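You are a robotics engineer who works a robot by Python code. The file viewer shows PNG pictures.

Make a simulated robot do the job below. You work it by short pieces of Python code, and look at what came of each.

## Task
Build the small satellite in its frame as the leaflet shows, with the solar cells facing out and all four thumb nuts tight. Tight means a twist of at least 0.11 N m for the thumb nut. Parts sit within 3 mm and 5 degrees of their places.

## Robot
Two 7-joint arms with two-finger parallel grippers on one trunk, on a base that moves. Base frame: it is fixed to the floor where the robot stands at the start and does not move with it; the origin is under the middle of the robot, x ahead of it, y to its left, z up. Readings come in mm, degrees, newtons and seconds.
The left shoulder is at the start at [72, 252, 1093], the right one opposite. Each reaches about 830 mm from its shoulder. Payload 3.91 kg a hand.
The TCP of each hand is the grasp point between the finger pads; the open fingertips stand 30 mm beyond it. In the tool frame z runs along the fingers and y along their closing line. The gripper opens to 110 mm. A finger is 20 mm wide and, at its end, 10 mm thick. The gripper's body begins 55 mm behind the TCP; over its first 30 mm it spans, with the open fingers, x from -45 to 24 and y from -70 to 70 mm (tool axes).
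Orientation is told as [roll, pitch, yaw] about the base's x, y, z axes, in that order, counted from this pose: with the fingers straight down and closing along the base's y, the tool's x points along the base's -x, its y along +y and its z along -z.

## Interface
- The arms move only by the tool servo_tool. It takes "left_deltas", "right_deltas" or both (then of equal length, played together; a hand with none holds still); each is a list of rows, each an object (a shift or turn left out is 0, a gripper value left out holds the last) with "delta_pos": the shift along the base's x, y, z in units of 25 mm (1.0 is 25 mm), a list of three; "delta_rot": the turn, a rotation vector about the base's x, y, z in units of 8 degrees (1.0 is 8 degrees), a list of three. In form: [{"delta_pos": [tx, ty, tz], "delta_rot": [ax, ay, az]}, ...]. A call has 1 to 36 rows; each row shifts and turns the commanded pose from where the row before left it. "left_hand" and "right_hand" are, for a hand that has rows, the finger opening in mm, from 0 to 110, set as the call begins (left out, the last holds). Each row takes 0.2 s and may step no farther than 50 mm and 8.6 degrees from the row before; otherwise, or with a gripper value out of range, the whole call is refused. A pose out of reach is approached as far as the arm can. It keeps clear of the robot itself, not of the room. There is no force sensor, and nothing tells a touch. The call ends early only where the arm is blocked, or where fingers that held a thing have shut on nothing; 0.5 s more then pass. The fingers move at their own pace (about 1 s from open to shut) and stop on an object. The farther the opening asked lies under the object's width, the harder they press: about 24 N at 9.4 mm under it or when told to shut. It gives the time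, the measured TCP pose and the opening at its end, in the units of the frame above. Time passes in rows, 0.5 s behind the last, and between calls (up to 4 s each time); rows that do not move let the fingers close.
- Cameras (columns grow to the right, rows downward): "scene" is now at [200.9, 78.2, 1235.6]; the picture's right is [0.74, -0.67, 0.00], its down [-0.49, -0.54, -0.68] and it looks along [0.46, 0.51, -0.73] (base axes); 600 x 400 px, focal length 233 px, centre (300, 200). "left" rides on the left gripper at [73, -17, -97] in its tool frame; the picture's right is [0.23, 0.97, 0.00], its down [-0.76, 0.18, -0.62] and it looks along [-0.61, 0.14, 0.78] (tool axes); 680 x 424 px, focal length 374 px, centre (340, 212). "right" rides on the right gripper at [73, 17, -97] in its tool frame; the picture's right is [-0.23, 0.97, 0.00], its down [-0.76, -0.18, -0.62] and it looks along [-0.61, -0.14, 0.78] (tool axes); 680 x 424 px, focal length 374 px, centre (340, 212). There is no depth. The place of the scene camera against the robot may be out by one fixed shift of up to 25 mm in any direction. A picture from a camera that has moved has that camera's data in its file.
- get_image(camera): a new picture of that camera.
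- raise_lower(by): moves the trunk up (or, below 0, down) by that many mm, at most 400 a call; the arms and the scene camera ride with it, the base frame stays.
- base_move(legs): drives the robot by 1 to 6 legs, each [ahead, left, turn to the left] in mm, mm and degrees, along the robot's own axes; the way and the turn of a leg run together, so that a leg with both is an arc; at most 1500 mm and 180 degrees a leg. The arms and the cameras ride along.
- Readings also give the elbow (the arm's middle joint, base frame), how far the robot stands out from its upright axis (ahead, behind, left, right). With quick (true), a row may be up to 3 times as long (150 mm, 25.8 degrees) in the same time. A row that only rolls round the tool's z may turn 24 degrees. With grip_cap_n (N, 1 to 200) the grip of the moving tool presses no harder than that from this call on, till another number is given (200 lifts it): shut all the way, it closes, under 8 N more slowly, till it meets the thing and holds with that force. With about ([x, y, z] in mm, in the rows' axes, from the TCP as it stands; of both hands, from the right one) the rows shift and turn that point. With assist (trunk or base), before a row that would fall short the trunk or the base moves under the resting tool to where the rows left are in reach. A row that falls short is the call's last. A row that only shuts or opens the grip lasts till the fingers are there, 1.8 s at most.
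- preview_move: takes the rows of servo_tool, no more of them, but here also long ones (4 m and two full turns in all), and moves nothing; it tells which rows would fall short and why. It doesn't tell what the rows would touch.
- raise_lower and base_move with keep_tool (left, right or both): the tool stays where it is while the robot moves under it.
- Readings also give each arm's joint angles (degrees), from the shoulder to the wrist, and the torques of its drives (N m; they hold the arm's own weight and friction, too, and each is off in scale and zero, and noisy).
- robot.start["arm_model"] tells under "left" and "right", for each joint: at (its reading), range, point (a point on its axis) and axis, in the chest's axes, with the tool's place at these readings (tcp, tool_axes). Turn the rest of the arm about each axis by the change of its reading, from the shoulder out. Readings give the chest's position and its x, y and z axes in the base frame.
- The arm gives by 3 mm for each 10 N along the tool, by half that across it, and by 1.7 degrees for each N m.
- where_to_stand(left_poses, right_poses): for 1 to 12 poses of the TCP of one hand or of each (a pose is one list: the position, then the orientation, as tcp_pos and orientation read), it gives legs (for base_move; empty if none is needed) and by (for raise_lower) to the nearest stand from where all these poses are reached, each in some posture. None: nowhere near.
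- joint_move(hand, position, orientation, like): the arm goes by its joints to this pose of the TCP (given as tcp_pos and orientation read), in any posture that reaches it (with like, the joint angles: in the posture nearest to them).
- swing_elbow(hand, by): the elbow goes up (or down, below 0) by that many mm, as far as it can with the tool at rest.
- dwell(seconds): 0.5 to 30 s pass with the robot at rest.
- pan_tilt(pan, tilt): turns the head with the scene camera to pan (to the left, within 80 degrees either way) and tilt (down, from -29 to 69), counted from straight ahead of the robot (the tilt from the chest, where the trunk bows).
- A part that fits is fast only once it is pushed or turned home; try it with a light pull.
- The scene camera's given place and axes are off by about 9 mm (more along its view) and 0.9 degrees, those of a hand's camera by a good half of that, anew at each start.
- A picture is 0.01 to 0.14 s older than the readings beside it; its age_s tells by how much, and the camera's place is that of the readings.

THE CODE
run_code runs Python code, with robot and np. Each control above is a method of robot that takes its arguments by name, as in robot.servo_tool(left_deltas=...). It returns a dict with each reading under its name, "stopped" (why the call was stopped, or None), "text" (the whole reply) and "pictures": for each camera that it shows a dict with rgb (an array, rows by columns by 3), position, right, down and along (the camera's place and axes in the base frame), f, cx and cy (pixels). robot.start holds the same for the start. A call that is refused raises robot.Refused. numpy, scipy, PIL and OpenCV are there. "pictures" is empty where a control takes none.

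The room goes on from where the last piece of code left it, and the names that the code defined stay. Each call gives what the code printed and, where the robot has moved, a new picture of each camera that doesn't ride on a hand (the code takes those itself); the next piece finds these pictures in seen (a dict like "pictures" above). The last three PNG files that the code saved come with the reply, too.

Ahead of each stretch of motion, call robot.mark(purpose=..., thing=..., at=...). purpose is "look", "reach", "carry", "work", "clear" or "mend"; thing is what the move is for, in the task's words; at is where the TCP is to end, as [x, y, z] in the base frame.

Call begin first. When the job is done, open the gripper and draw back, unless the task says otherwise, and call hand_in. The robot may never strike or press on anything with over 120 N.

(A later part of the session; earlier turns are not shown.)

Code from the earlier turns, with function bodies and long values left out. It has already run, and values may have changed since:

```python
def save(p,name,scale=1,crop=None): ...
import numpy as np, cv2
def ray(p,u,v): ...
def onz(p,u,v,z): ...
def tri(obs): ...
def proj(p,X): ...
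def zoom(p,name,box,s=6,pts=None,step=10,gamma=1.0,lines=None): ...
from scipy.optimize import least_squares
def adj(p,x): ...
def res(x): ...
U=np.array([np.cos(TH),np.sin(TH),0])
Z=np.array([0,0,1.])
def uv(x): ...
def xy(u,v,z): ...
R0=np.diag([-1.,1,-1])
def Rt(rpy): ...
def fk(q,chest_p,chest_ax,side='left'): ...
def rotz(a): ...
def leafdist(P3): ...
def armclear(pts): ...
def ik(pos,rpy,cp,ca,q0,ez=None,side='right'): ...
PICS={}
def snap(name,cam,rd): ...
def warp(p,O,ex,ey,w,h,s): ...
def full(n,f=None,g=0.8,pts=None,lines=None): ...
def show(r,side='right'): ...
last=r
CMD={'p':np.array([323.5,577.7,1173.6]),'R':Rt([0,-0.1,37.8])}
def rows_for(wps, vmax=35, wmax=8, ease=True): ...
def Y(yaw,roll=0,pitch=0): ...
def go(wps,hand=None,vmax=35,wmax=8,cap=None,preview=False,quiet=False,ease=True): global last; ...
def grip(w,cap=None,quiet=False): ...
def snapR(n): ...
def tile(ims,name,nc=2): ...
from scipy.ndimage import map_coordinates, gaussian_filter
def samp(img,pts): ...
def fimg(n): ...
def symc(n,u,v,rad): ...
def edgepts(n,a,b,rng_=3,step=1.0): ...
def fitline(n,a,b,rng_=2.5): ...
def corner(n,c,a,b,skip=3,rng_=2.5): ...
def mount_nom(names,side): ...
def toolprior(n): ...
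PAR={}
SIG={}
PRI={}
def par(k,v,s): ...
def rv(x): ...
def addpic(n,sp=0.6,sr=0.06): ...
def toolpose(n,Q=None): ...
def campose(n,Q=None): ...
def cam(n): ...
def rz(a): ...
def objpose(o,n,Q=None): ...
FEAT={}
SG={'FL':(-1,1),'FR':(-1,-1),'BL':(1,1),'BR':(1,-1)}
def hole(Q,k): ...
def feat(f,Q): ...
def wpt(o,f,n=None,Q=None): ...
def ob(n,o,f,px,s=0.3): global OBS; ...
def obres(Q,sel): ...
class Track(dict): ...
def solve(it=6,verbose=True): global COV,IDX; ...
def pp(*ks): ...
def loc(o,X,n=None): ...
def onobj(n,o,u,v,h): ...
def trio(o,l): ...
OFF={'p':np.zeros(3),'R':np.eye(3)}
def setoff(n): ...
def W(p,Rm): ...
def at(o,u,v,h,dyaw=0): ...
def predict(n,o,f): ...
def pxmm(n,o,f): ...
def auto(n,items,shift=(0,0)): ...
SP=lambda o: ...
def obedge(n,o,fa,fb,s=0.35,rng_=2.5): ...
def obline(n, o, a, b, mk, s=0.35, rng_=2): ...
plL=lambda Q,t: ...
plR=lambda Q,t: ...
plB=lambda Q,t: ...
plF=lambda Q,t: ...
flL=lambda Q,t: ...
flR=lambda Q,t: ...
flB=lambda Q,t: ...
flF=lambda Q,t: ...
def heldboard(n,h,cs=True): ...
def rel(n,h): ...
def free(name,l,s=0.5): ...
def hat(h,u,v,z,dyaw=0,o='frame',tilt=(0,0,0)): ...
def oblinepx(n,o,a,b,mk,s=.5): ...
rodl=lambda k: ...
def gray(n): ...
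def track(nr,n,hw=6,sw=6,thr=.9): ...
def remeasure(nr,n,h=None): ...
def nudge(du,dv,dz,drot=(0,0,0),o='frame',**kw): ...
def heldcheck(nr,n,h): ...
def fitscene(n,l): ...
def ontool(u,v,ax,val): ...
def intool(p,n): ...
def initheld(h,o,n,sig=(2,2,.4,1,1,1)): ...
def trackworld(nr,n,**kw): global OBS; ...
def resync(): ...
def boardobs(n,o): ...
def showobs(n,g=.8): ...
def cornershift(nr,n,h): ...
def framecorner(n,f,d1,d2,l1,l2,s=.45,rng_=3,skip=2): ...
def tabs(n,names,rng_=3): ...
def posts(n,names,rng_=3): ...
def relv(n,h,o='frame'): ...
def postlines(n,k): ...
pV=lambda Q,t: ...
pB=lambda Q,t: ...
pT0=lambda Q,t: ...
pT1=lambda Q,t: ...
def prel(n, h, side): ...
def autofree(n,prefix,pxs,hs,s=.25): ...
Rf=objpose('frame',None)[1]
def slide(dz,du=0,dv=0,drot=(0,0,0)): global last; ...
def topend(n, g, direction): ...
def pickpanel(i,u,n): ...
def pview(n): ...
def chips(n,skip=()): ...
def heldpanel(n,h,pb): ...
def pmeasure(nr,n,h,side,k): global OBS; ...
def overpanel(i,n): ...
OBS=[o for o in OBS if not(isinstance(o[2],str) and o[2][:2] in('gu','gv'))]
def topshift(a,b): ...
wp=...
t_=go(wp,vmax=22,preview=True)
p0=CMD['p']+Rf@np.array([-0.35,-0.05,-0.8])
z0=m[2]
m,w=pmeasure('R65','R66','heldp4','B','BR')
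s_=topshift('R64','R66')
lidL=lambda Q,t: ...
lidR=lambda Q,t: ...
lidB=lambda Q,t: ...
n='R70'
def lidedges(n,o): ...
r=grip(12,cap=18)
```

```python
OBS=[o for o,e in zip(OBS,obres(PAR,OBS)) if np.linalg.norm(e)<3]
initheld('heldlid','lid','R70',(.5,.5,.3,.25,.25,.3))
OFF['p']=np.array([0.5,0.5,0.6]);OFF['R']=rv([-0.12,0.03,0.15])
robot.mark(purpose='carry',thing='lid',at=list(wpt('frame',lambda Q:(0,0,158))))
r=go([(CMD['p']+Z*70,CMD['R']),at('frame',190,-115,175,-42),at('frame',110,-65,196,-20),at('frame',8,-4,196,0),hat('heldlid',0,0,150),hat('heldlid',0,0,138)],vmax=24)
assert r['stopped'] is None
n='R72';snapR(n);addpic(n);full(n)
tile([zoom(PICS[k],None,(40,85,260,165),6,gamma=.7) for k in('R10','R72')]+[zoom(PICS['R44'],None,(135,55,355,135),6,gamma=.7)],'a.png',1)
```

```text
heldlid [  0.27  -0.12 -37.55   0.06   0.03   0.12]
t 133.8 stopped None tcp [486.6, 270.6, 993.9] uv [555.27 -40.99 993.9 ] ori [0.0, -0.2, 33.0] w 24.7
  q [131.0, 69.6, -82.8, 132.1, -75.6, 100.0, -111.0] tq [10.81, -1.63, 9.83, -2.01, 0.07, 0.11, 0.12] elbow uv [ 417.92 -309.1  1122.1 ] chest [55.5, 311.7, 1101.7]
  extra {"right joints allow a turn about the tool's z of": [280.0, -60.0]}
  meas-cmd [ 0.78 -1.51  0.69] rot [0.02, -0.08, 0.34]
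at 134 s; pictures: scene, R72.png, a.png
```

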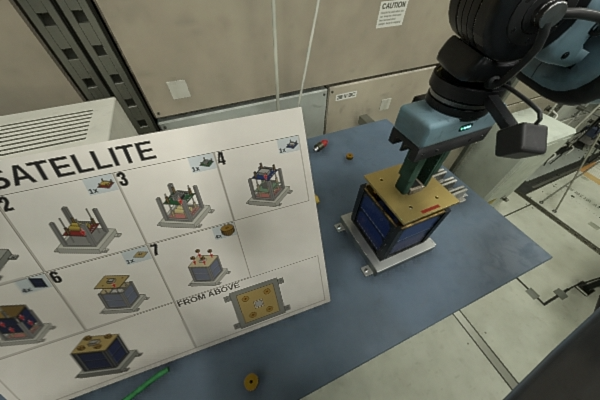

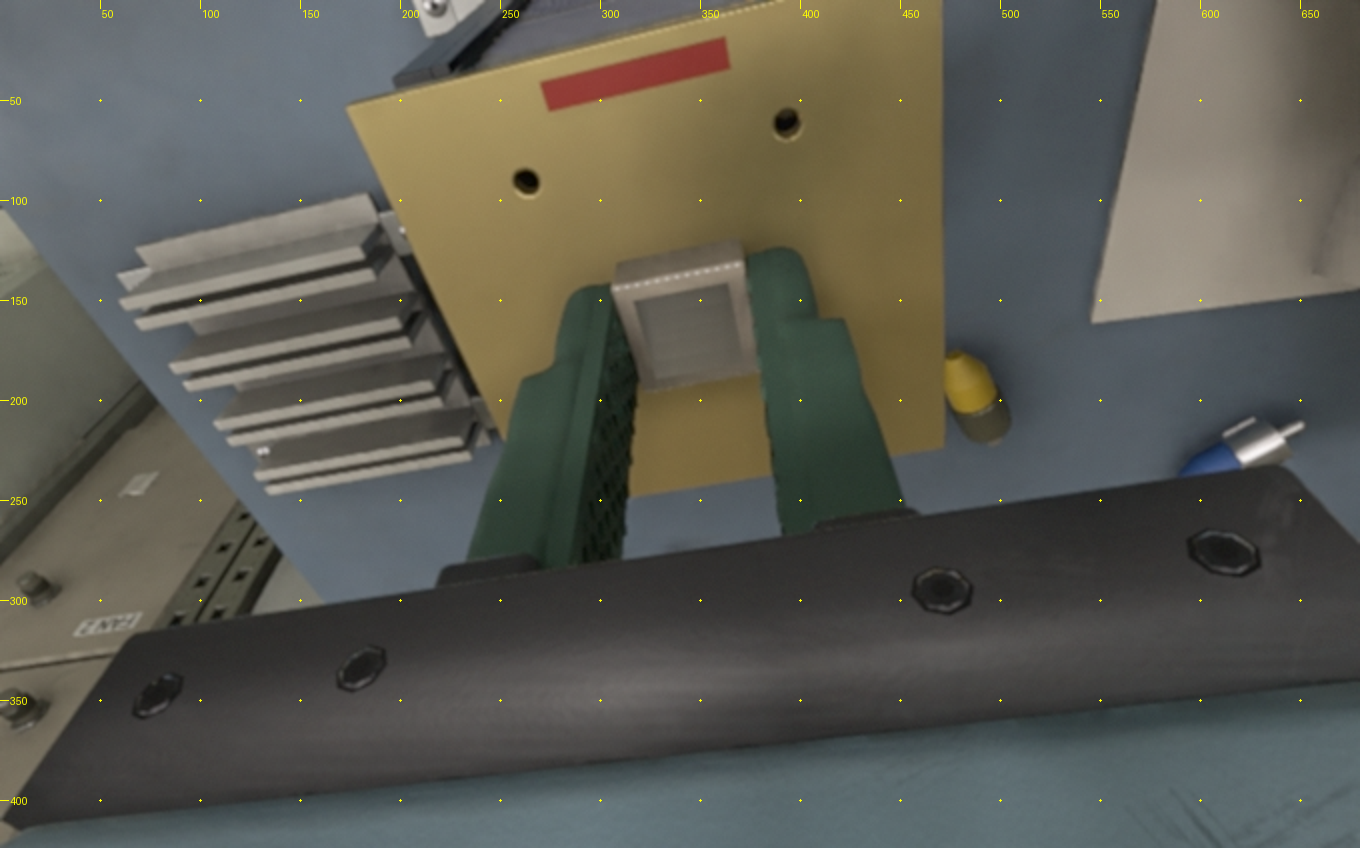

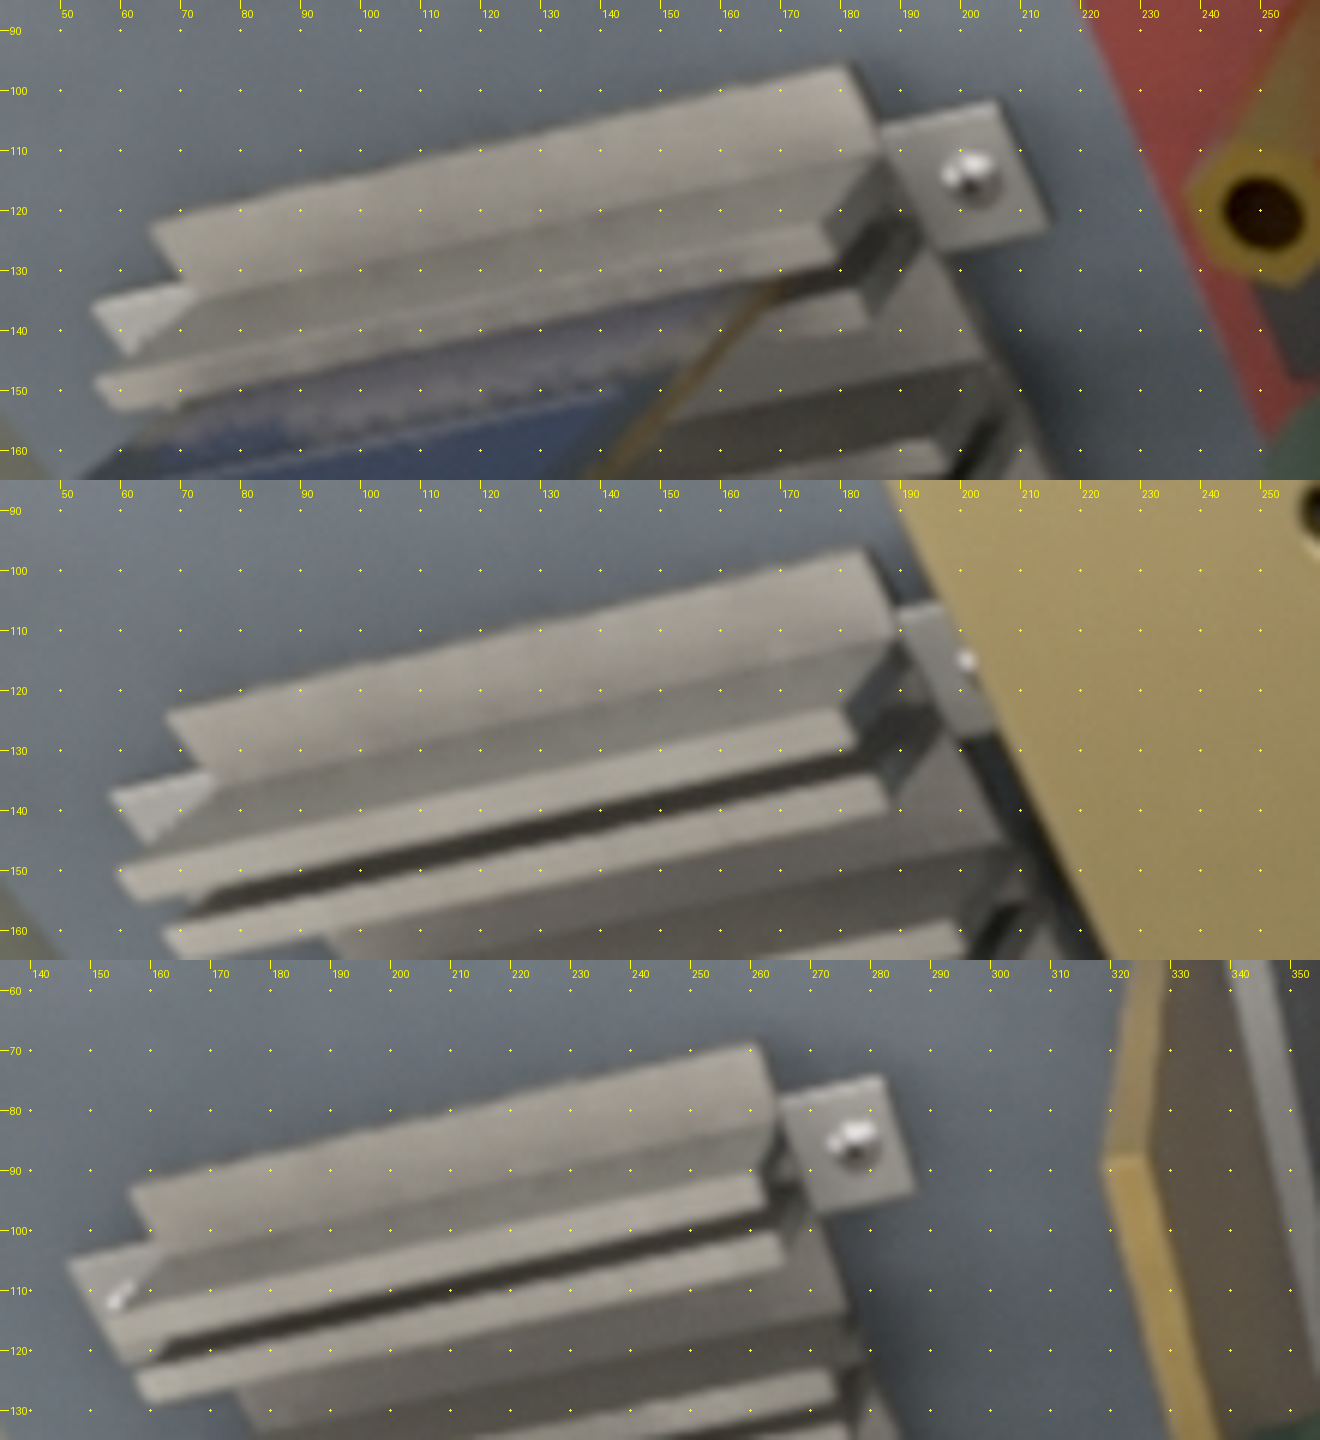

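```python
autofree('R10','rk',[(64.5,122.5),(182,95.3),(55,136),(648,216),(210.5,18)],[5,5,4,11,4])
for i,px in enumerate([(17,293),(99,290),(110,273),(52,311)]):
    o,d=ray(cam('R10'),*px);X_=o+d*(1010-o@U)/(d@U);par('wall%d'%i,X_,30);ob('R10','world','wall%d'%i,px,.25)
def tracksel(nr,n,pred,**kw):
    global OBS
    rem=[o for o in OBS if o[0]==nr and not pred(o)];OBS=[o for o in OBS if not(o[0]==nr and not pred(o))]
    import builtins
    g=globals();sv=g['solve'];g['solve']=lambda *a,**k:None
    try: c=track(nr,n,**kw)
    finally: g['solve']=sv;OBS+=rem
    return c
isl=lambda o:isinstance(o[2],str) and (o[2].startswith(('rk','wall')) or o[2]=='foot')
for k in('R11','R12','R22','R29','R30','R72'): print(k,tracksel('R10',k,isl))
n='R72';lidedges(n,'heldlid');obline(n,'heldlid',(317,249),(384,238),lidB);obline(n,'heldlid',(451,227),(470,223.7),lidB)
obline(n,'heldlid',(235,37.5),(370,4),lambda Q,t:(-Q['lidd'][0],t,0),.6)
auto(n,[('heldlid','lhFL'),('heldlid','lhFR')])
ob(n,'frame','postFR',(195.7,39),.7)
solve(4);pp('heldlid','TR72');setoff(n);rel(n,'heldlid')
tile([zoom(PICS[n],None,(170,10,230,70),10,gamma=.6,step=5,pts=[predict(n,'frame','postFR'),predict(n,'heldlid','lcFR')]),zoom(PICS[n],None,(235,60,295,120),10,gamma=.6,step=5,pts=[predict(n,'heldlid','lhFR')]),zoom(PICS[n],None,(365,30,425,90),10,gamma=.6,step=5,pts=[predict(n,'heldlid','lhFL')])],'a.png',3)
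```

```text
R11 10
R12 10
R22 10
R29 10
R30 10
R72 9
rms 0.64 746
  out ('R5', 'lid', 'lcBL') [-1.31  0.5 ]
  out ('R72', 'heldlid', 'lhFR') [ 1.31 -0.31]
heldlid [  0.08  -0.01 -37.57  -0.1    0.34  -0.25] +- [0.15 0.09 0.24 0.18 0.15 0.13]
TR72 [-0.19  0.33  0.63  0.05 -0.01 -0.02] +- [0.16 0.19 0.21 0.04 0.03 0.02]
off [ 0.93 -0.74  0.66] [ 0.02 -0.05  0.25]
held in frame [ -0.4   -1.1  138.08] [-0.09  0.17 -0.28]
at 134 s; pictures: a.png
```

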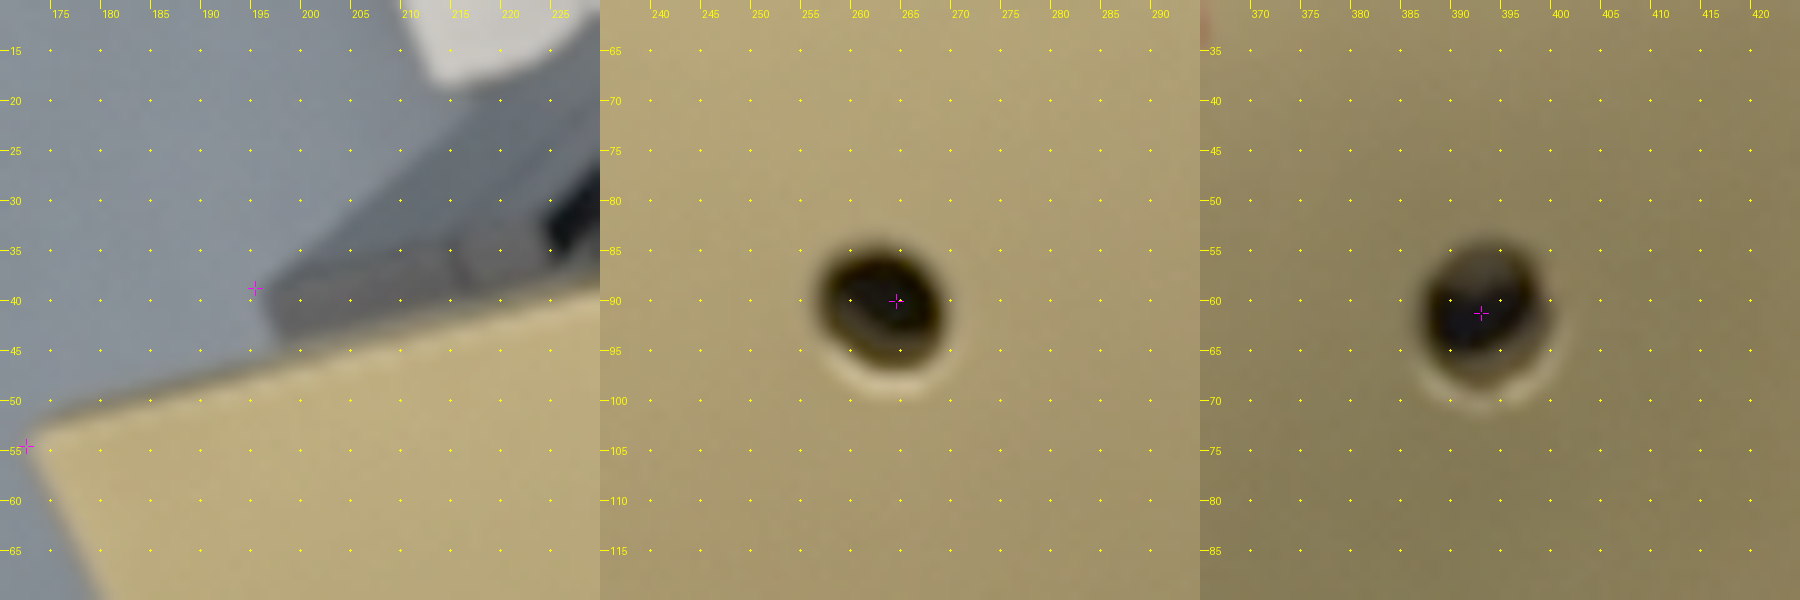

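```python
p0=CMD['p']+Rf@np.array([0.3,0.85,-2.5]);R1_=rv([0,0,.15])@CMD['R']
r=go([(p0,R1_),(p0-Z*8,R1_)],vmax=2.5)
def lidshift(a,b):
    out=[]
    for c,p1,p2 in [((270,41),(330,26.5),(273.5,53)),((362.5,18.5),(300,33.7),(364.5,31.5))]: out.append(corner(b,c,p1,p2,2,3)-corner(a,c,p1,p2,2,3))
    return np.array(out)
n='R73';snapR(n);addpic(n);tracksel('R72',n,isl);solve(2,False);setoff(n);rel(n,'heldlid');d=lidshift('R72',n);print(d);e,w=relv(n,'heldlid')
if np.abs(d).max()<1 and e[2]<128.6:
    r=nudge(-.5*e[0],-.5*e[1],119.4-e[2],vmax=2.5)
    n='R74';snapR(n);addpic(n);tracksel('R73',n,isl);solve(2,False);setoff(n);rel(n,'heldlid');print(lidshift('R72',n))
full(n)
```

```text
t 135.4 stopped None tcp [486.2, 273.2, 983.3] uv [556.36 -38.59 983.3 ] ori [0.0, -0.2, 33.0] w 24.7
  q [129.6, 69.6, -83.4, 132.7, -77.2, 98.9, -110.9] tq [10.98, -1.59, 9.98, -2.27, 0.06, 0.16, 0.08] elbow uv [ 418.93 -311.56 1117.9 ] chest [55.4, 311.7, 1101.8]
  extra {"right joints allow a turn about the tool's z of": [280.0, -60.0]}
  meas-cmd [0.59 0.22 0.59] rot [0.02, -0.08, 0.19]
off [ 0.71 -0.13  0.62] [ 0.03 -0.02  0.09]
held in frame [ -0.06   0.34 127.72] [-0.02  0.22 -0.31]
[[-0.05 -0.03]
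 [ 0.03 -0.02]]
t 136.6 stopped None tcp [486.6, 272.5, 975.6] uv [556.31 -39.4  975.6 ] ori [0.0, -0.1, 32.8] w 24.7
  q [128.6, 69.9, -83.8, 133.0, -78.4, 98.1, -111.0] tq [9.63, -1.15, 9.01, -2.0, 0.02, 0.08, 0.06] elbow uv [ 416.28 -312.33 1117.9 ] chest [55.3, 311.7, 1101.8]
  extra {"right joints allow a turn about the tool's z of": [280.0, -60.0]}
  meas-cmd [ 0.87 -0.36  1.21] rot [-0.03, 0.0, -0.01]
off [ 0.72 -0.17  1.55] [0.   0.02 0.08]
held in frame [ -0.08   0.12 120.33] [-0.02  0.27 -0.31]
[[-0.12  0.03]
 [-0.07  0.  ]]
at 137 s; pictures: scene, R74.png
```

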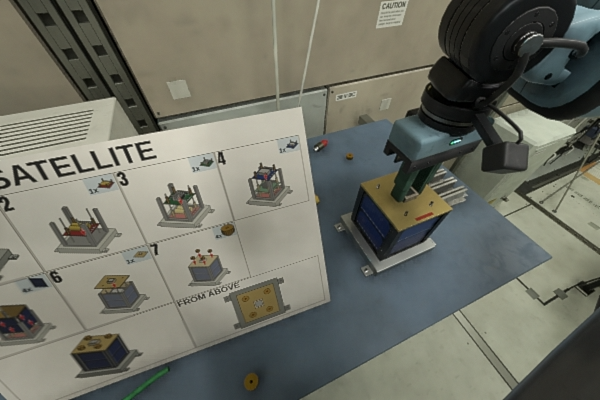

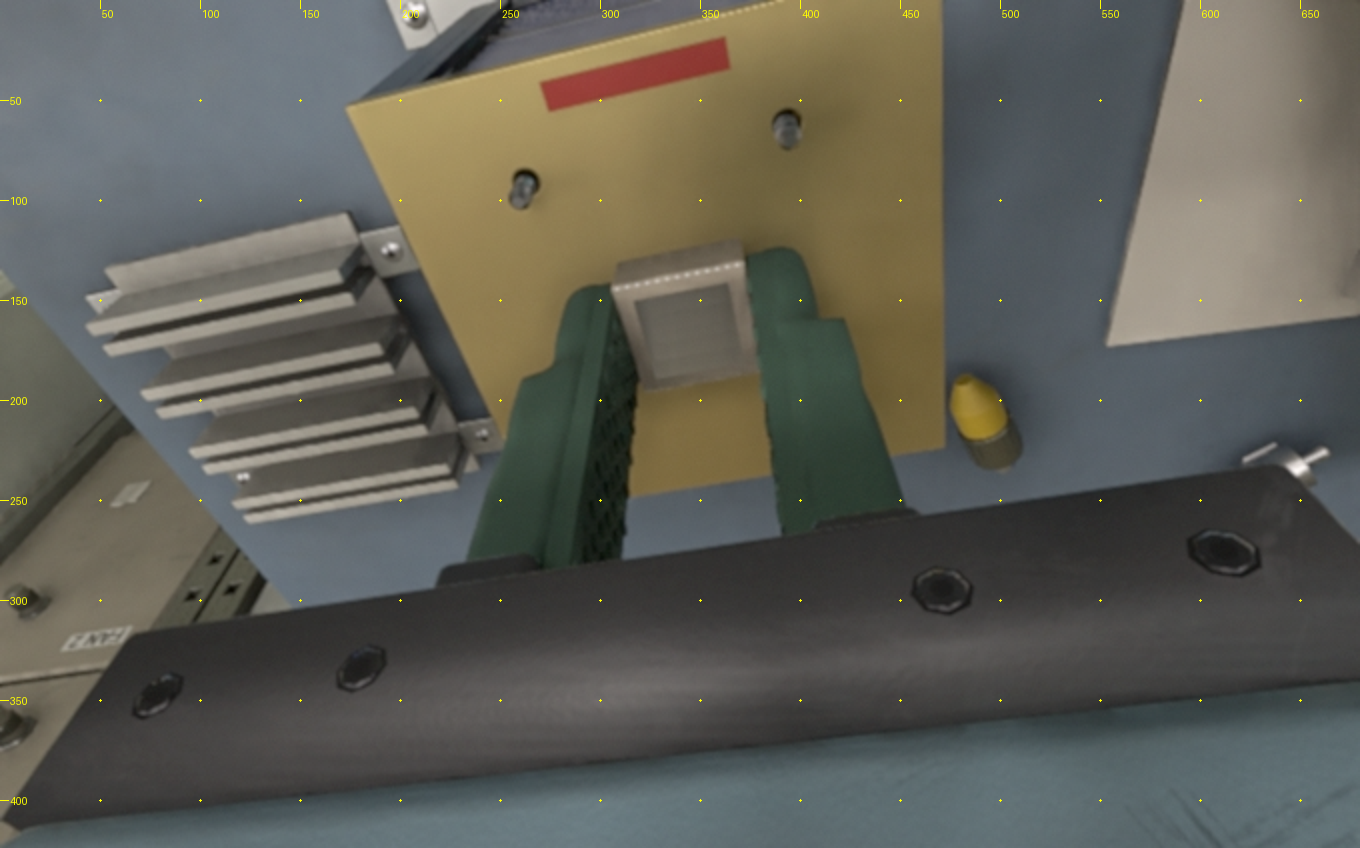

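```python
robot.mark(purpose='clear',thing='lid',at=list(wpt('frame',lambda Q:(0,0,185))))
grip(36,quiet=True);n='R75';snapR(n);addpic(n);tracksel('R74',n,isl);print(lidshift('R74',n))
OFF['p']=np.array([0.6,0,0.5]);OFF['R']=rv([-0.05,0.03,0.0])
def atw(X_,h,yaw): return W([X_[0],X_[1],PAR['zt'][0]+h],Y(yaw))
N1=PAR['nut1']
robot.mark(purpose='reach',thing='first thumb nut',at=[N1[0],N1[1],PAR['zt'][0]+38])
r=go([(CMD['p']+Z*24,CMD['R']),at('frame',60,-12,186,3),atw(N1-[17,11,0],135,43),atw(N1,105,45),atw(N1,70,45)],vmax=30)
n='R76';snapR(n);addpic(n);auto(n,[('nut1','nut')]);auto('R68',[('nut1','nut')]);ob('R68','frame','tipFL',(571,230.8),.4);ob('R68','frame','postBR',(302.3,65.5),.7);ob('R68','frame','tipFR',(596.3,106.3),.7);solve(4);setoff(n);pp('nut1','nuth','lidd')
for a,b in [((308,131),(305.5,143.7)),((369.5,119),(371.3,130.7))]:
    P_=onobj('R70','lid',*a,3.3);hs_=np.arange(8,20,.05);e=[np.linalg.norm(predict('R70','lid',lambda Q:(P_[0],P_[1],h))-b) for h in hs_];print(P_,hs_[np.argmin(e)])
tile([zoom(PICS[n],None,(305,75,385,155),8,gamma=.6,step=5),zoom(PICS['R70'],None,(298,112,388,202),7,gamma=.7,step=5),zoom(PICS['R16'],None,(260,230,314,284),12,gamma=.5,step=5),zoom(PICS['R18'],None,(160,212,214,266),12,gamma=.7,step=5)],'a.png')
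```

```text
[[-0.37  0.83]
 [ 0.23  0.68]]
t 139.9 stopped None tcp [709.7, 348.6, 889.5] uv [784.56 -98.28 889.5 ] ori [-0.1, -0.1, 45.1] w 35.6
  q [117.4, 49.8, -88.6, 77.5, -91.7, 89.0, -159.6] tq [17.18, 0.15, 10.62, 0.07, -0.11, 0.02, 0.13] elbow uv [ 509.23 -236.75 1081.8 ] chest [55.0, 311.1, 1104.6]
  extra {"right joints allow a turn about the tool's z of": [330.0, -10.0]}
  meas-cmd [ 0.12 -0.87  1.69] rot [-0.05, -0.11, 0.1]
rms 0.63 778
  out ('R5', 'lid', 'lcBL') [-1.3  0.5]
  out ('R72', 'heldlid', 'lhFR') [ 1.31 -0.31]
off [ 0.5  -0.52  2.04] [-0.08 -0.15  0.11]
nut1 [710.18 349.46   0.  ] +- [0.19 0.16 0.01]
nuth [12.95] +- [0.28]
lidd [50.28  3.99] +- [0.11 0.35]
[-12.38 -12.31   3.3 ] 13.900000000000084
[-12.03  12.29   3.3 ] 13.450000000000077
at 140 s; pictures: scene, a.png
```

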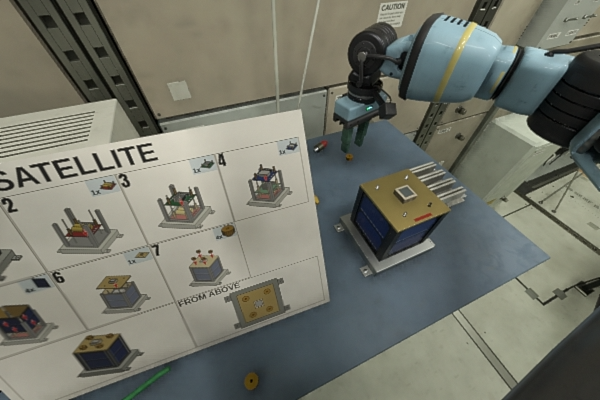

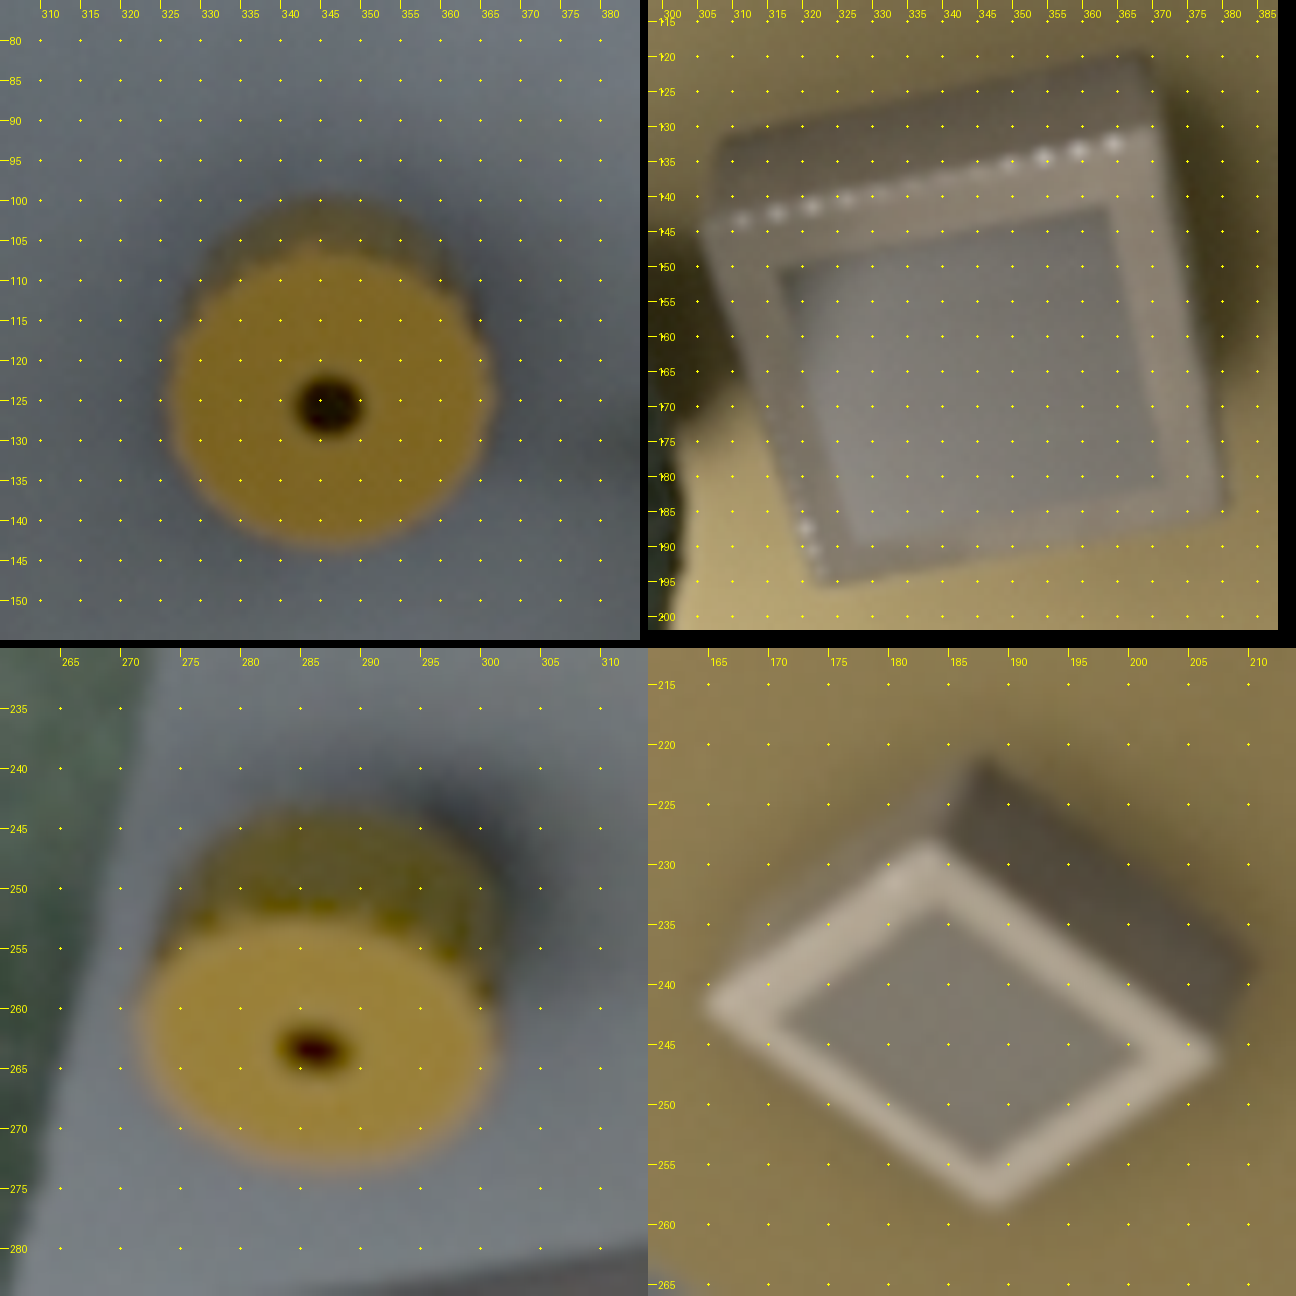

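```python
N1=PAR['nut1'];OFF['R']=rv([-0.06,-0.06,0.0]);OFF['p'][2]=1.6
r=go([atw(N1,37.5,45)],hand=30,vmax=12,quiet=True)
n='R77';snapR(n);addpic(n);auto(n,[('nut1','nut')]);solve(2,False);setoff(n);print(loc('nut1',toolpose(n)[0]))
r=grip(8,cap=10)
assert 18<r['right_width']<22
def initnut(h,o,n):
    t,Rm=toolpose(n);H=Rm@R0;x=H.T@(objpose(o,n)[0]-t);par(h,[x[0],-0.1,x[2],0,0,0],np.array([.6,.3,.3,.01,.01,.01]))
initnut('heldn1','nut1',n)
OFF['p']=np.array([0.6,0,0.8]);OFF['R']=rv([-0.05,0.0,0.0])
ROD={k:hole(PAR,k) for k in SG}
robot.mark(purpose='carry',thing='first thumb nut',at=list(wpt('frame',lambda Q:(31,-30,167))))
wp=[(CMD['p']+Z*60,CMD['R']),at('frame',150,-45,170,22),at('frame',50,-32,190,44),hat('heldn1',31,-30,148,48),hat('heldn1',31,-30,137,48)]
t_=go(wp,vmax=26,preview=True);print(t_);assert t_.startswith('every')
r=go(wp,vmax=26);assert r['stopped'] is None
n='R78';snapR(n);addpic(n);full(n,pts=[predict(n,'frame','tip'+k) for k in SG])
```

```text
off [ 0.54 -0.29  1.55] [-0.14 -0.27  0.12]
[ 0.1   0.23 37.39]
t 142.1 stopped None tcp [709.2, 349.3, 855.1] uv [784.53 -97.42 855.1 ] ori [0.1, 0.2, 45.1] w 17.0
  q [114.0, 49.1, -89.1, 76.2, -92.8, 85.7, -160.2] tq [17.25, 0.72, 10.43, 0.24, -0.14, 0.06, 0.13] elbow uv [ 510.31 -232.2  1069.7 ] chest [55.1, 311.1, 1104.6]
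  extra {"right joints allow a turn about the tool's z of": [330.0, -10.0]}
  meas-cmd [-0.48 -0.68  0.98] rot [-0.13, 0.15, 0.1]
Traceback (most recent call last):
  File "code84", line 6, in <module>
    assert 18<r['right_width']<22
           ^^^^^^^^^^^^^^^^^^^^^^
AssertionError
at 142 s; pictures: scene
```

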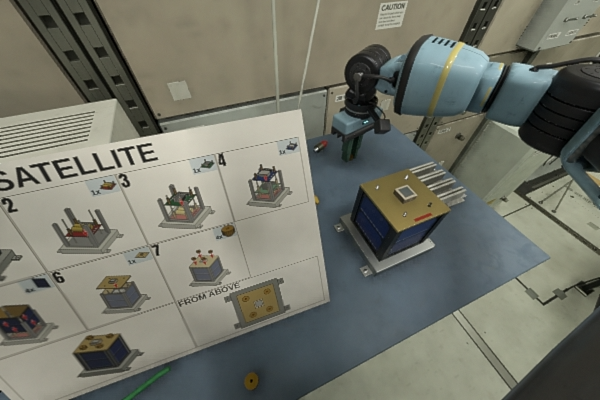

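```python
snapR('R77b');tile([zoom(PICS[k],None,(280,110,410,220),6,gamma=.5,step=10) for k in('R77','R77b')],'a.png')
```

```text
at 142 s; pictures: a.png
```

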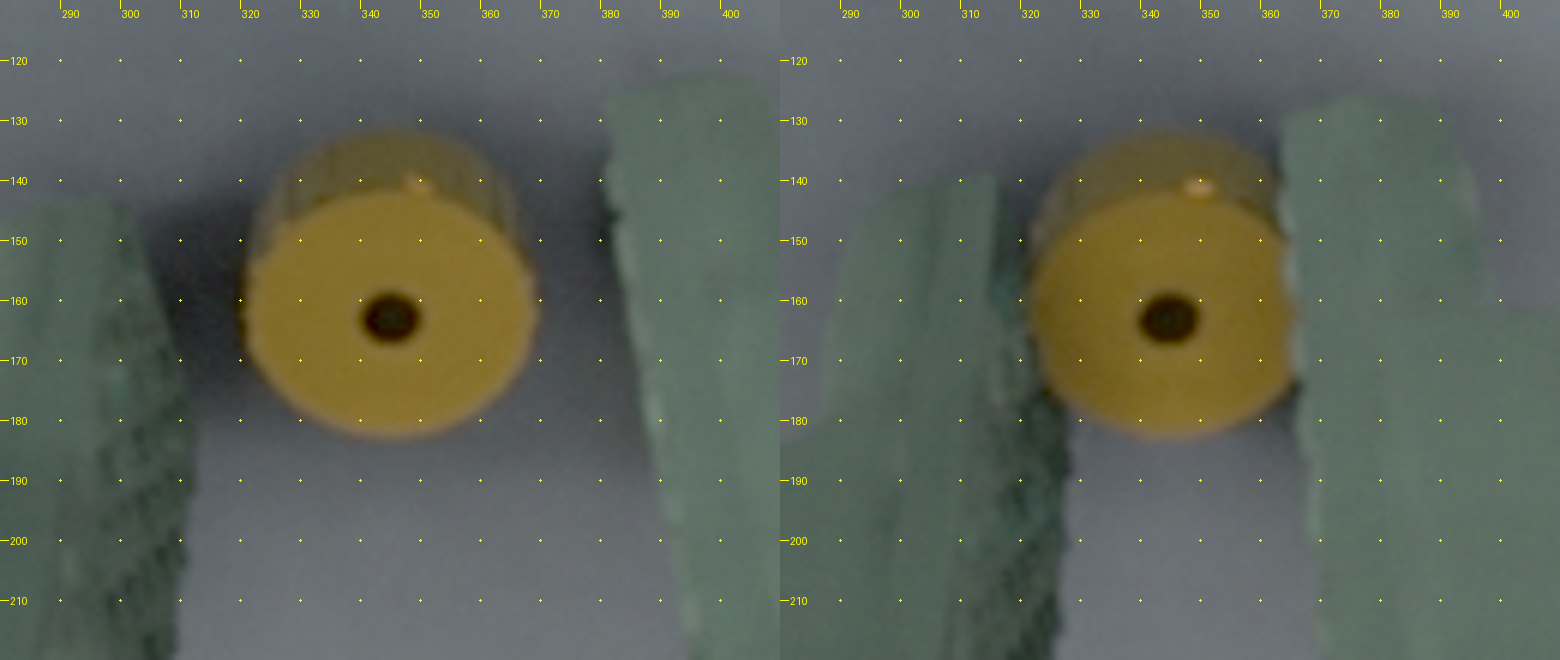

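```python
def initnut(h,o,n):
    t,Rm=toolpose(n);H=Rm@R0;x=H.T@(objpose(o,n)[0]-t);par(h,[x[0],-0.0,x[2],0,0,0],np.array([.6,.3,.3,.01,.01,.01]))
initnut('heldn1','nut1','R77')
OFF['p']=np.array([0.6,0,0.8]);OFF['R']=rv([-0.05,0.0,0.0])
ROD={k:hole(PAR,k) for k in SG}
robot.mark(purpose='carry',thing='first thumb nut',at=list(wpt('frame',lambda Q:(31,-30,167))))
wp=[(CMD['p']+Z*60,CMD['R']),at('frame',150,-45,170,22),at('frame',50,-32,190,44),hat('heldn1',31,-30,148,48),hat('heldn1',31,-30,137,48)]
t_=go(wp,vmax=26,preview=True);print(t_);assert t_.startswith('every')
r=go(wp,vmax=26);assert r['stopped'] is None
n='R78';snapR(n);addpic(n);full(n,pts=[predict(n,'frame','tip'+k) for k in SG])
```

```text
every row is in reach
t 145.1 stopped None tcp [528.0, 264.0, 994.0] uv [586.25 -69.23 994.  ] ori [0.4, 0.2, 81.1] w 16.8
  q [129.2, 71.1, -82.8, 125.1, -78.1, 101.1, -168.1] tq [10.38, -1.66, 9.69, -1.72, -0.13, 0.05, 0.13] elbow uv [ 409.11 -314.68 1119.3 ] chest [56.0, 310.5, 1103.2]
  extra {"right joints allow a turn about the tool's z of": [340.0, 0.0]}
  meas-cmd [-0.4  -0.6   2.12] rot [-0.19, 0.43, 0.16]
at 145 s; pictures: scene, R78.png
```

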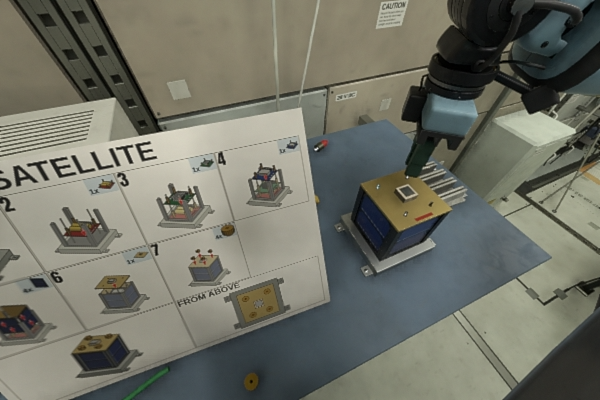

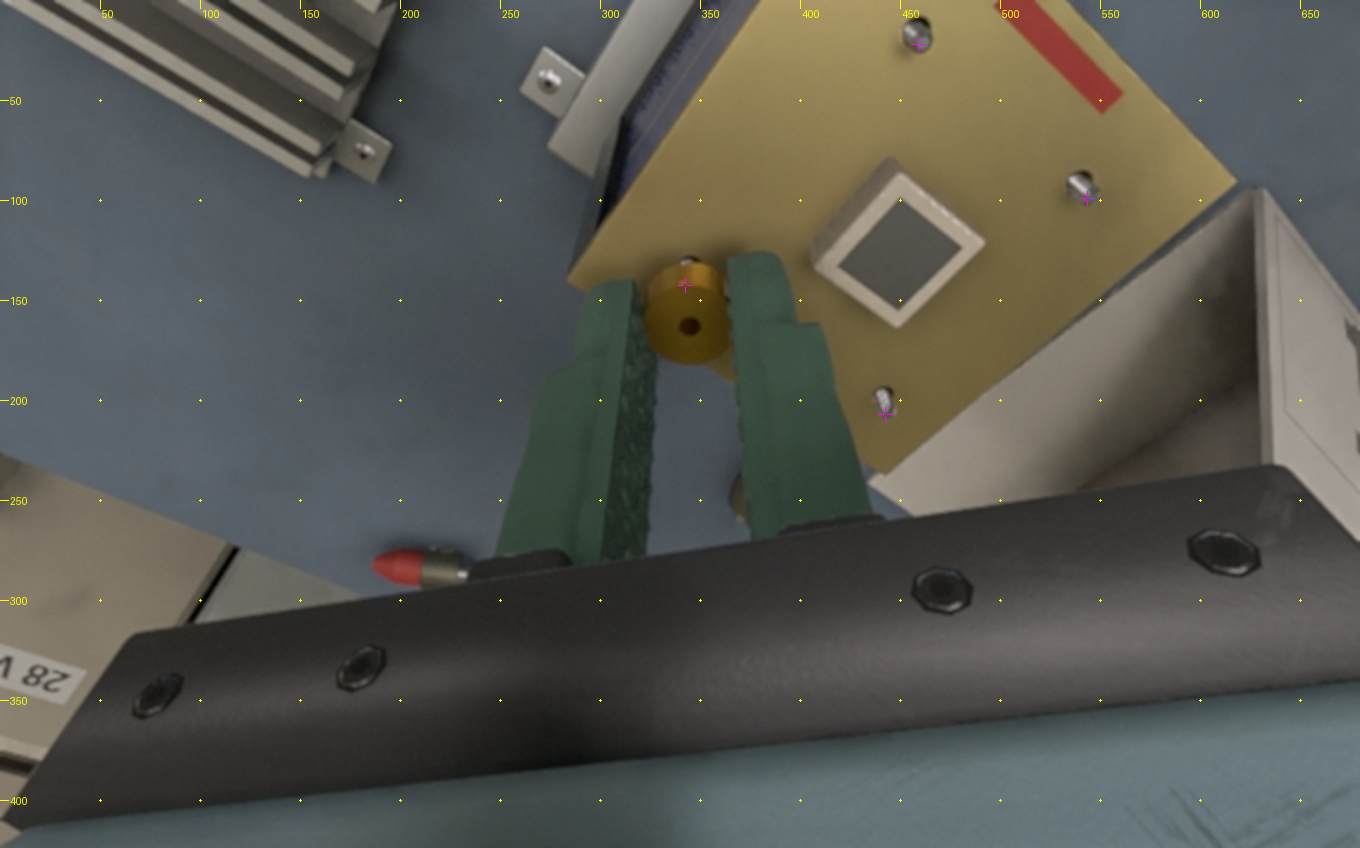

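```python
par('lidF',[*PAR['frame'],120.4],np.array([.6,.6,.6,.4]))
print([onobj('R70','lid',*px,PAR['lidd'][1]) for px in[(269.5,42),(361.5,19),(364.3,34.3),(273.3,56.3)]],[onobj('R70','lid',*px,14) for px in[(316,150.7),(363.8,140.8),(372.3,181),(327.7,190)]])
par('stripe',[-46,-40,17],1.5);par('patch',[9,14],1)
for k,(a,b) in SG.items():
    FEAT['st'+k]=lambda Q,a=a,b=b:(Q['stripe'][0 if a<0 else 1],b*Q['stripe'][2],Q['lidd'][1])
    FEAT['pa'+k]=lambda Q,a=a,b=b:(a*Q['patch'][0],b*Q['patch'][0],Q['patch'][1])
def hidden(n,X_,mg=2.5):
    # is world point hidden by fingers, body, a nut in hand, or out of the picture
    p=cam(n);px=proj(p,X_)
    if not(4<px[0]<676 and 3<px[1]<(312-px[0]*0.145-12)): return True
    t,Rm=toolpose(n);c=Rm.T@(p['position']-t);x=Rm.T@(X_-t);w=PICS[n]['rd']['right_width']/2
    s=np.linspace(0,1,120)[:,None];q=c+(x-c)*s
    th=np.where(q[:,2]>7,11,np.where(q[:,2]>-20,18,22))
    if np.any((np.abs(q[:,0])<10+mg)&(q[:,2]<31+mg)&(np.abs(q[:,1])>w-mg)&(np.abs(q[:,1])<w+th+mg)): return True
    qf=(p['position']+(X_-p['position'])*np.linspace(.3,.995,250)[:,None]-objpose('frame',n)[0])@objpose('frame',n)[1]
    if np.any((np.abs(qf[:,:2]).max(1)<50+mg)&(qf[:,2]<122)&(qf[:,2]>27)): return True
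    for k in NUTS:
        if np.any((np.linalg.norm(qf[:,:2]-ROD[k],axis=1)<9+mg)&(qf[:,2]<NUTS[k])&(qf[:,2]>123)): return True
    return False
NUTS={'BR':152}
def ocorner(n,o,f,d1,d2,s,rng_):
    X0=feat(f,PAR);a=X0+np.array(d1);b=X0+np.array(d2)
    if any(hidden(n,wpt(o,lambda Q:x,n)) for x in(X0,a,b)): return 0
    g=predict(n,o,f);ls=[]
    for e in(a,b):
        e=predict(n,o,lambda Q:e);t_=(e-g)/np.linalg.norm(e-g)
        if np.linalg.norm(e-g)<7: return 0
        try: ls.append(fitline(n,g+t_*2.5,e,rng_))
        except Exception: return 0
    x=np.linalg.solve(np.array([l[0] for l in ls]),[l[1] for l in ls]);ob(n,o,f,x,s);return 1
def solve1(n,extra=()):
    # only this picture's pose (and named extras) move
    keys=['T'+n]+list(extra);sel=[o for o in OBS if o[0]==n];sz=np.cumsum([0]+[len(PAR[k]) for k in keys])
    def f(x):
        Q=dict(PAR)
        for i,k in enumerate(keys): Q[k]=x[sz[i]:sz[i+1]]
        return np.concatenate([obres(Q,sel).ravel()]+[(Q[k]-PRI[k])/SIG[k] for k in keys])
    s=least_squares(f,np.concatenate([PAR[k] for k in keys]),loss='soft_l1',f_scale=2,diff_step=None,x_scale=np.concatenate([SIG[k] for k in keys]))
    for i,k in enumerate(keys): PAR[k]=s.x[sz[i]:sz[i+1]]
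    return np.sqrt((obres(PAR,sel)**2).mean()) if sel else None
def seelid(n):
    for rg in(4,2):
        c=0
        for k,(a,b) in SG.items():
            c+=ocorner(n,'lidF','pa'+k,(-a*13,0,0),(0,-b*13,0),.3,min(rg,3))
            c+=ocorner(n,'lidF','st'+k,(-a*5,0,0),(0,-b*14,0),.35,rg)
            c+=ocorner(n,'lidF','lc'+k,(-a*15,0,0),(0,-b*15,0),1.0,rg)
            c+=ocorner(n,'frame','pl'+k,(-a*12,0,0),(0,-b*12,0),.7,rg)
            for e,su in(('f',1),('b',-1)): c+=ocorner(n,'frame','tab'+k+e,(su*14,0,0),(0,-b*10,0),.5,rg)
        e=solve1(n)
    return c,e
for n in('R75','R78'): print(seelid(n))
auto('R78',[('heldn1','nut')])
solve(3,False)
for n in('R75','R78'): print(seelid(n))
solve(3);pp('lidF','stripe','patch','heldn1');setoff('R78');print(loc('frame',objpose('heldn1','R78')[0]))
n='R78';showobs(n);tile([zoom(PICS[n],None,(g[0]-20,g[1]-20,g[0]+20,g[1]+20),12,gamma=.7,step=5,pts=[g]) for g in[predict(n,'frame','tip'+k) for k in('FL','FR','BL')]],'a.png',3)
```

```text
[array([-47.17, -15.87,   3.72]), array([-47.19,  15.89,   3.72]), array([-42.43,  15.93,   3.72]), array([-42.46, -16.15,   3.72])] [array([-8.9 , -9.28, 14.  ]), array([-9.02,  9.03, 14.  ]), array([ 9.16,  9.05, 14.  ]), array([ 9.53, -9.37, 14.  ])]
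(7, np.float64(4.068922334575008))
(9, np.float64(2.2837389370270373))
(9, np.float64(1.0687677098733583))
(10, np.float64(0.42937224741199326))
rms 0.63 799
  out ('R5', 'lid', 'lcBL') [-1.28  0.48]
  out ('R72', 'heldlid', 'lhFR') [ 1.22 -0.3 ]
  out ('R75', 'lidF', 'stBR') [-1.11 -0.68]
lidF [486.21 272.78  32.71 120.6 ] +- [0.18 0.18 0.09 0.31]
stripe [-46.99 -39.95  15.93] +- [0.13 0.13 0.09]
patch [ 8.99 14.93] +- [0.04 0.34]
heldn1 [ -0.19   0.03 -37.37  -0.     0.     0.  ] +- [0.24 0.1  0.29 0.01 0.01 0.01]
off [ 0.5  -0.27  1.37] [-0.16  0.39  0.24]
[ 30.58 -29.99 137.63]
at 145 s; pictures: R78.png, a.png
```

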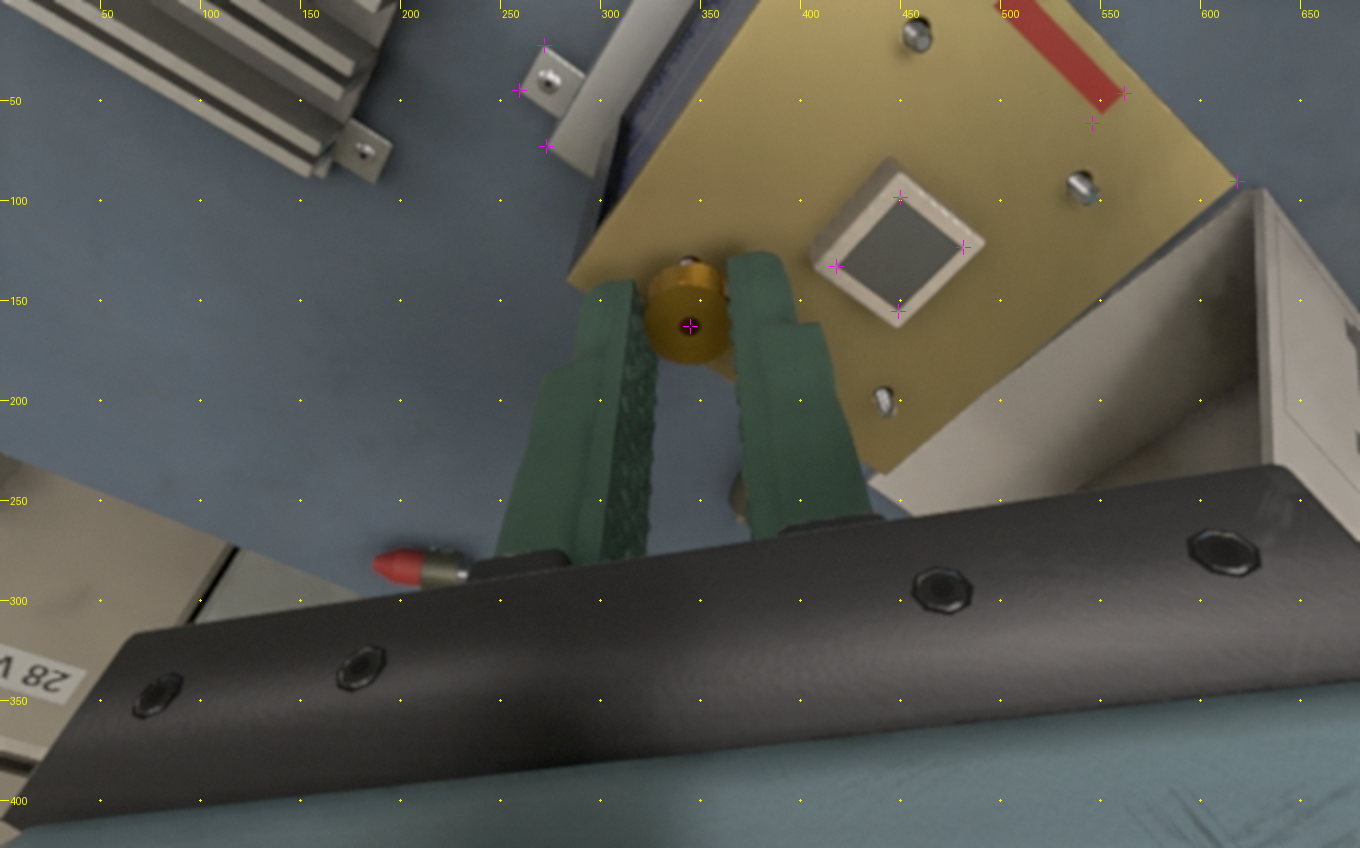

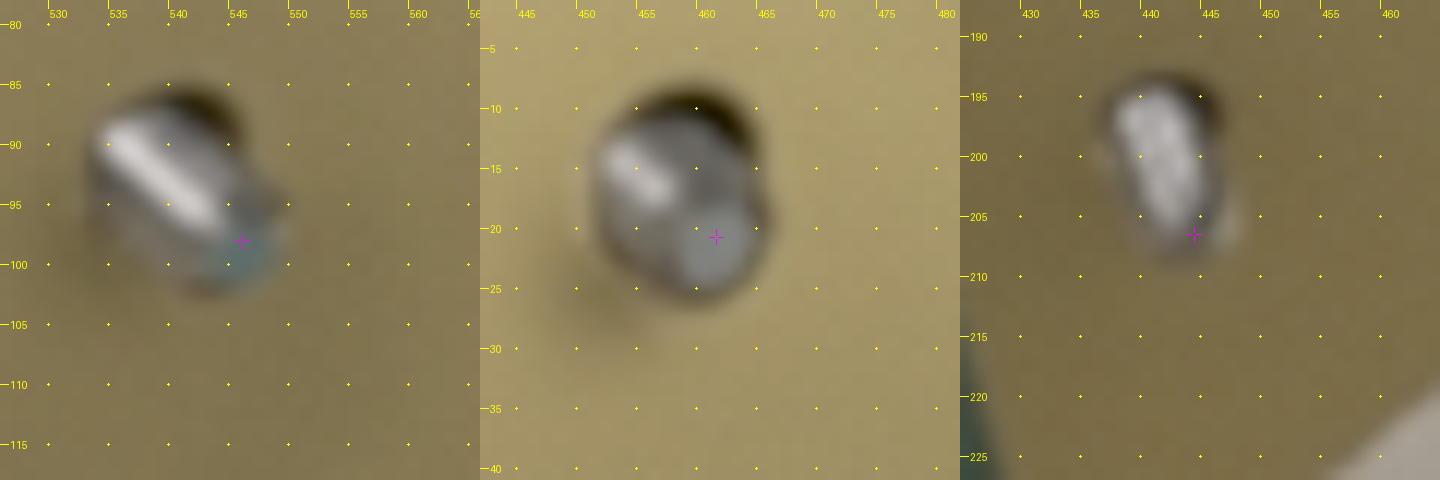

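```python
par('stripe',[-47.1,-42.4,16],.2);OBS=[o for o in OBS if o[2] not in('stBL','stBR')]
for k,px in(('FL',(545.5,98.8)),('FR',(461,22)),('BL',(444,207))): ob('R78','frame','tip'+k,px,.5)
for n in('R75','R78'): seelid(n)
solve(3,False);pp('lidF','stripe','patch','lidd');x=loc('frame',objpose('heldn1','R78')[0]);print(x)
CNT=[78]
def nutlook(k,h=None,save=True):
    CNT[0]+=1;n='R%d'%CNT[0];snapR(n);addpic(n);c=seelid(n);t=loc('frame',toolpose(n)[0]);tt,Rm=toolpose(n)
    OFF['p']=tt-CMD['p']
    # nut top from its hole, taken to lie on the rod's axis
    g=predict(n,'frame',lambda Q:(*ROD[k],NUTS[k]));img=fimg(n)[...,0];kk=gaussian_filter(img,9)-gaussian_filter(img,2.5);x0,y0=int(g[0])-6,int(g[1])-8;j,i=np.unravel_index(kk[y0:y0+17,x0:x0+13].argmax(),(17,13))
    px=symc(n,x0+i+.5,y0+j+.5,8);hs_=np.arange(130,160,.02);e=np.linalg.norm(proj(cam(n),objpose('frame',n)[0]+np.array([[*ROD[k],z] for z in hs_])@objpose('frame',n)[1].T)-px,axis=1)
    print(n,'fit',c[0],round(c[1],2),'tcp-rod',t-[*ROD[k],0],'off',OFF['p'],'hole px',px,'nut top %.2f (miss %.1f px)'%(hs_[e.argmin()],e.min()),'w',last['right_width'],'J7',last['right_joint angles'][6],'tq',last['right_joint torques'])
    if save: zoom(PICS[n],'a.png',(265,95,425,225),6,gamma=.6)
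    return n,t,hs_[e.argmin()]
r=nudge(.8*(31-x[0]),.8*(-30-x[1]),130.3-x[2],vmax=1.8)
NUTS['BR']=144;nutlook('BR')
```

```text
lidF [486.09 272.69  32.73 120.66] +- [0.13 0.15 0.09 0.29]
stripe [-47.03 -42.11  15.89] +- [0.1  0.1  0.07]
patch [ 8.99 14.84] +- [0.04 0.33]
lidd [50.24  4.04] +- [0.09 0.3 ]
[ 30.34 -30.11 137.8 ]
t 146.6 stopped None tcp [528.3, 264.7, 986.0] uv [586.88 -68.81 986.  ] ori [0.3, 0.1, 81.1] w 16.8
  q [128.2, 71.2, -83.2, 125.3, -79.2, 100.2, -168.1] tq [10.37, -1.18, 9.76, -1.47, -0.11, 0.06, 0.07] elbow uv [ 409.23 -312.85 1115.6 ] chest [55.8, 310.3, 1103.2]
  extra {"right joints allow a turn about the tool's z of": [340.0, 0.0]}
  meas-cmd [-0.49 -0.26  1.62] rot [-0.1, 0.31, 0.16]
R79 fit 10 0.43 tcp-rod [  0.67   0.05 167.53] off [ 0.72 -0.25  1.4 ] hole px [345.  163.3] nut top 143.52 (miss 0.9 px) w 16.8 J7 -168.1 tq [10.37, -1.18, 9.76, -1.47, -0.11, 0.06, 0.07]
at 147 s; pictures: scene, a.png
```

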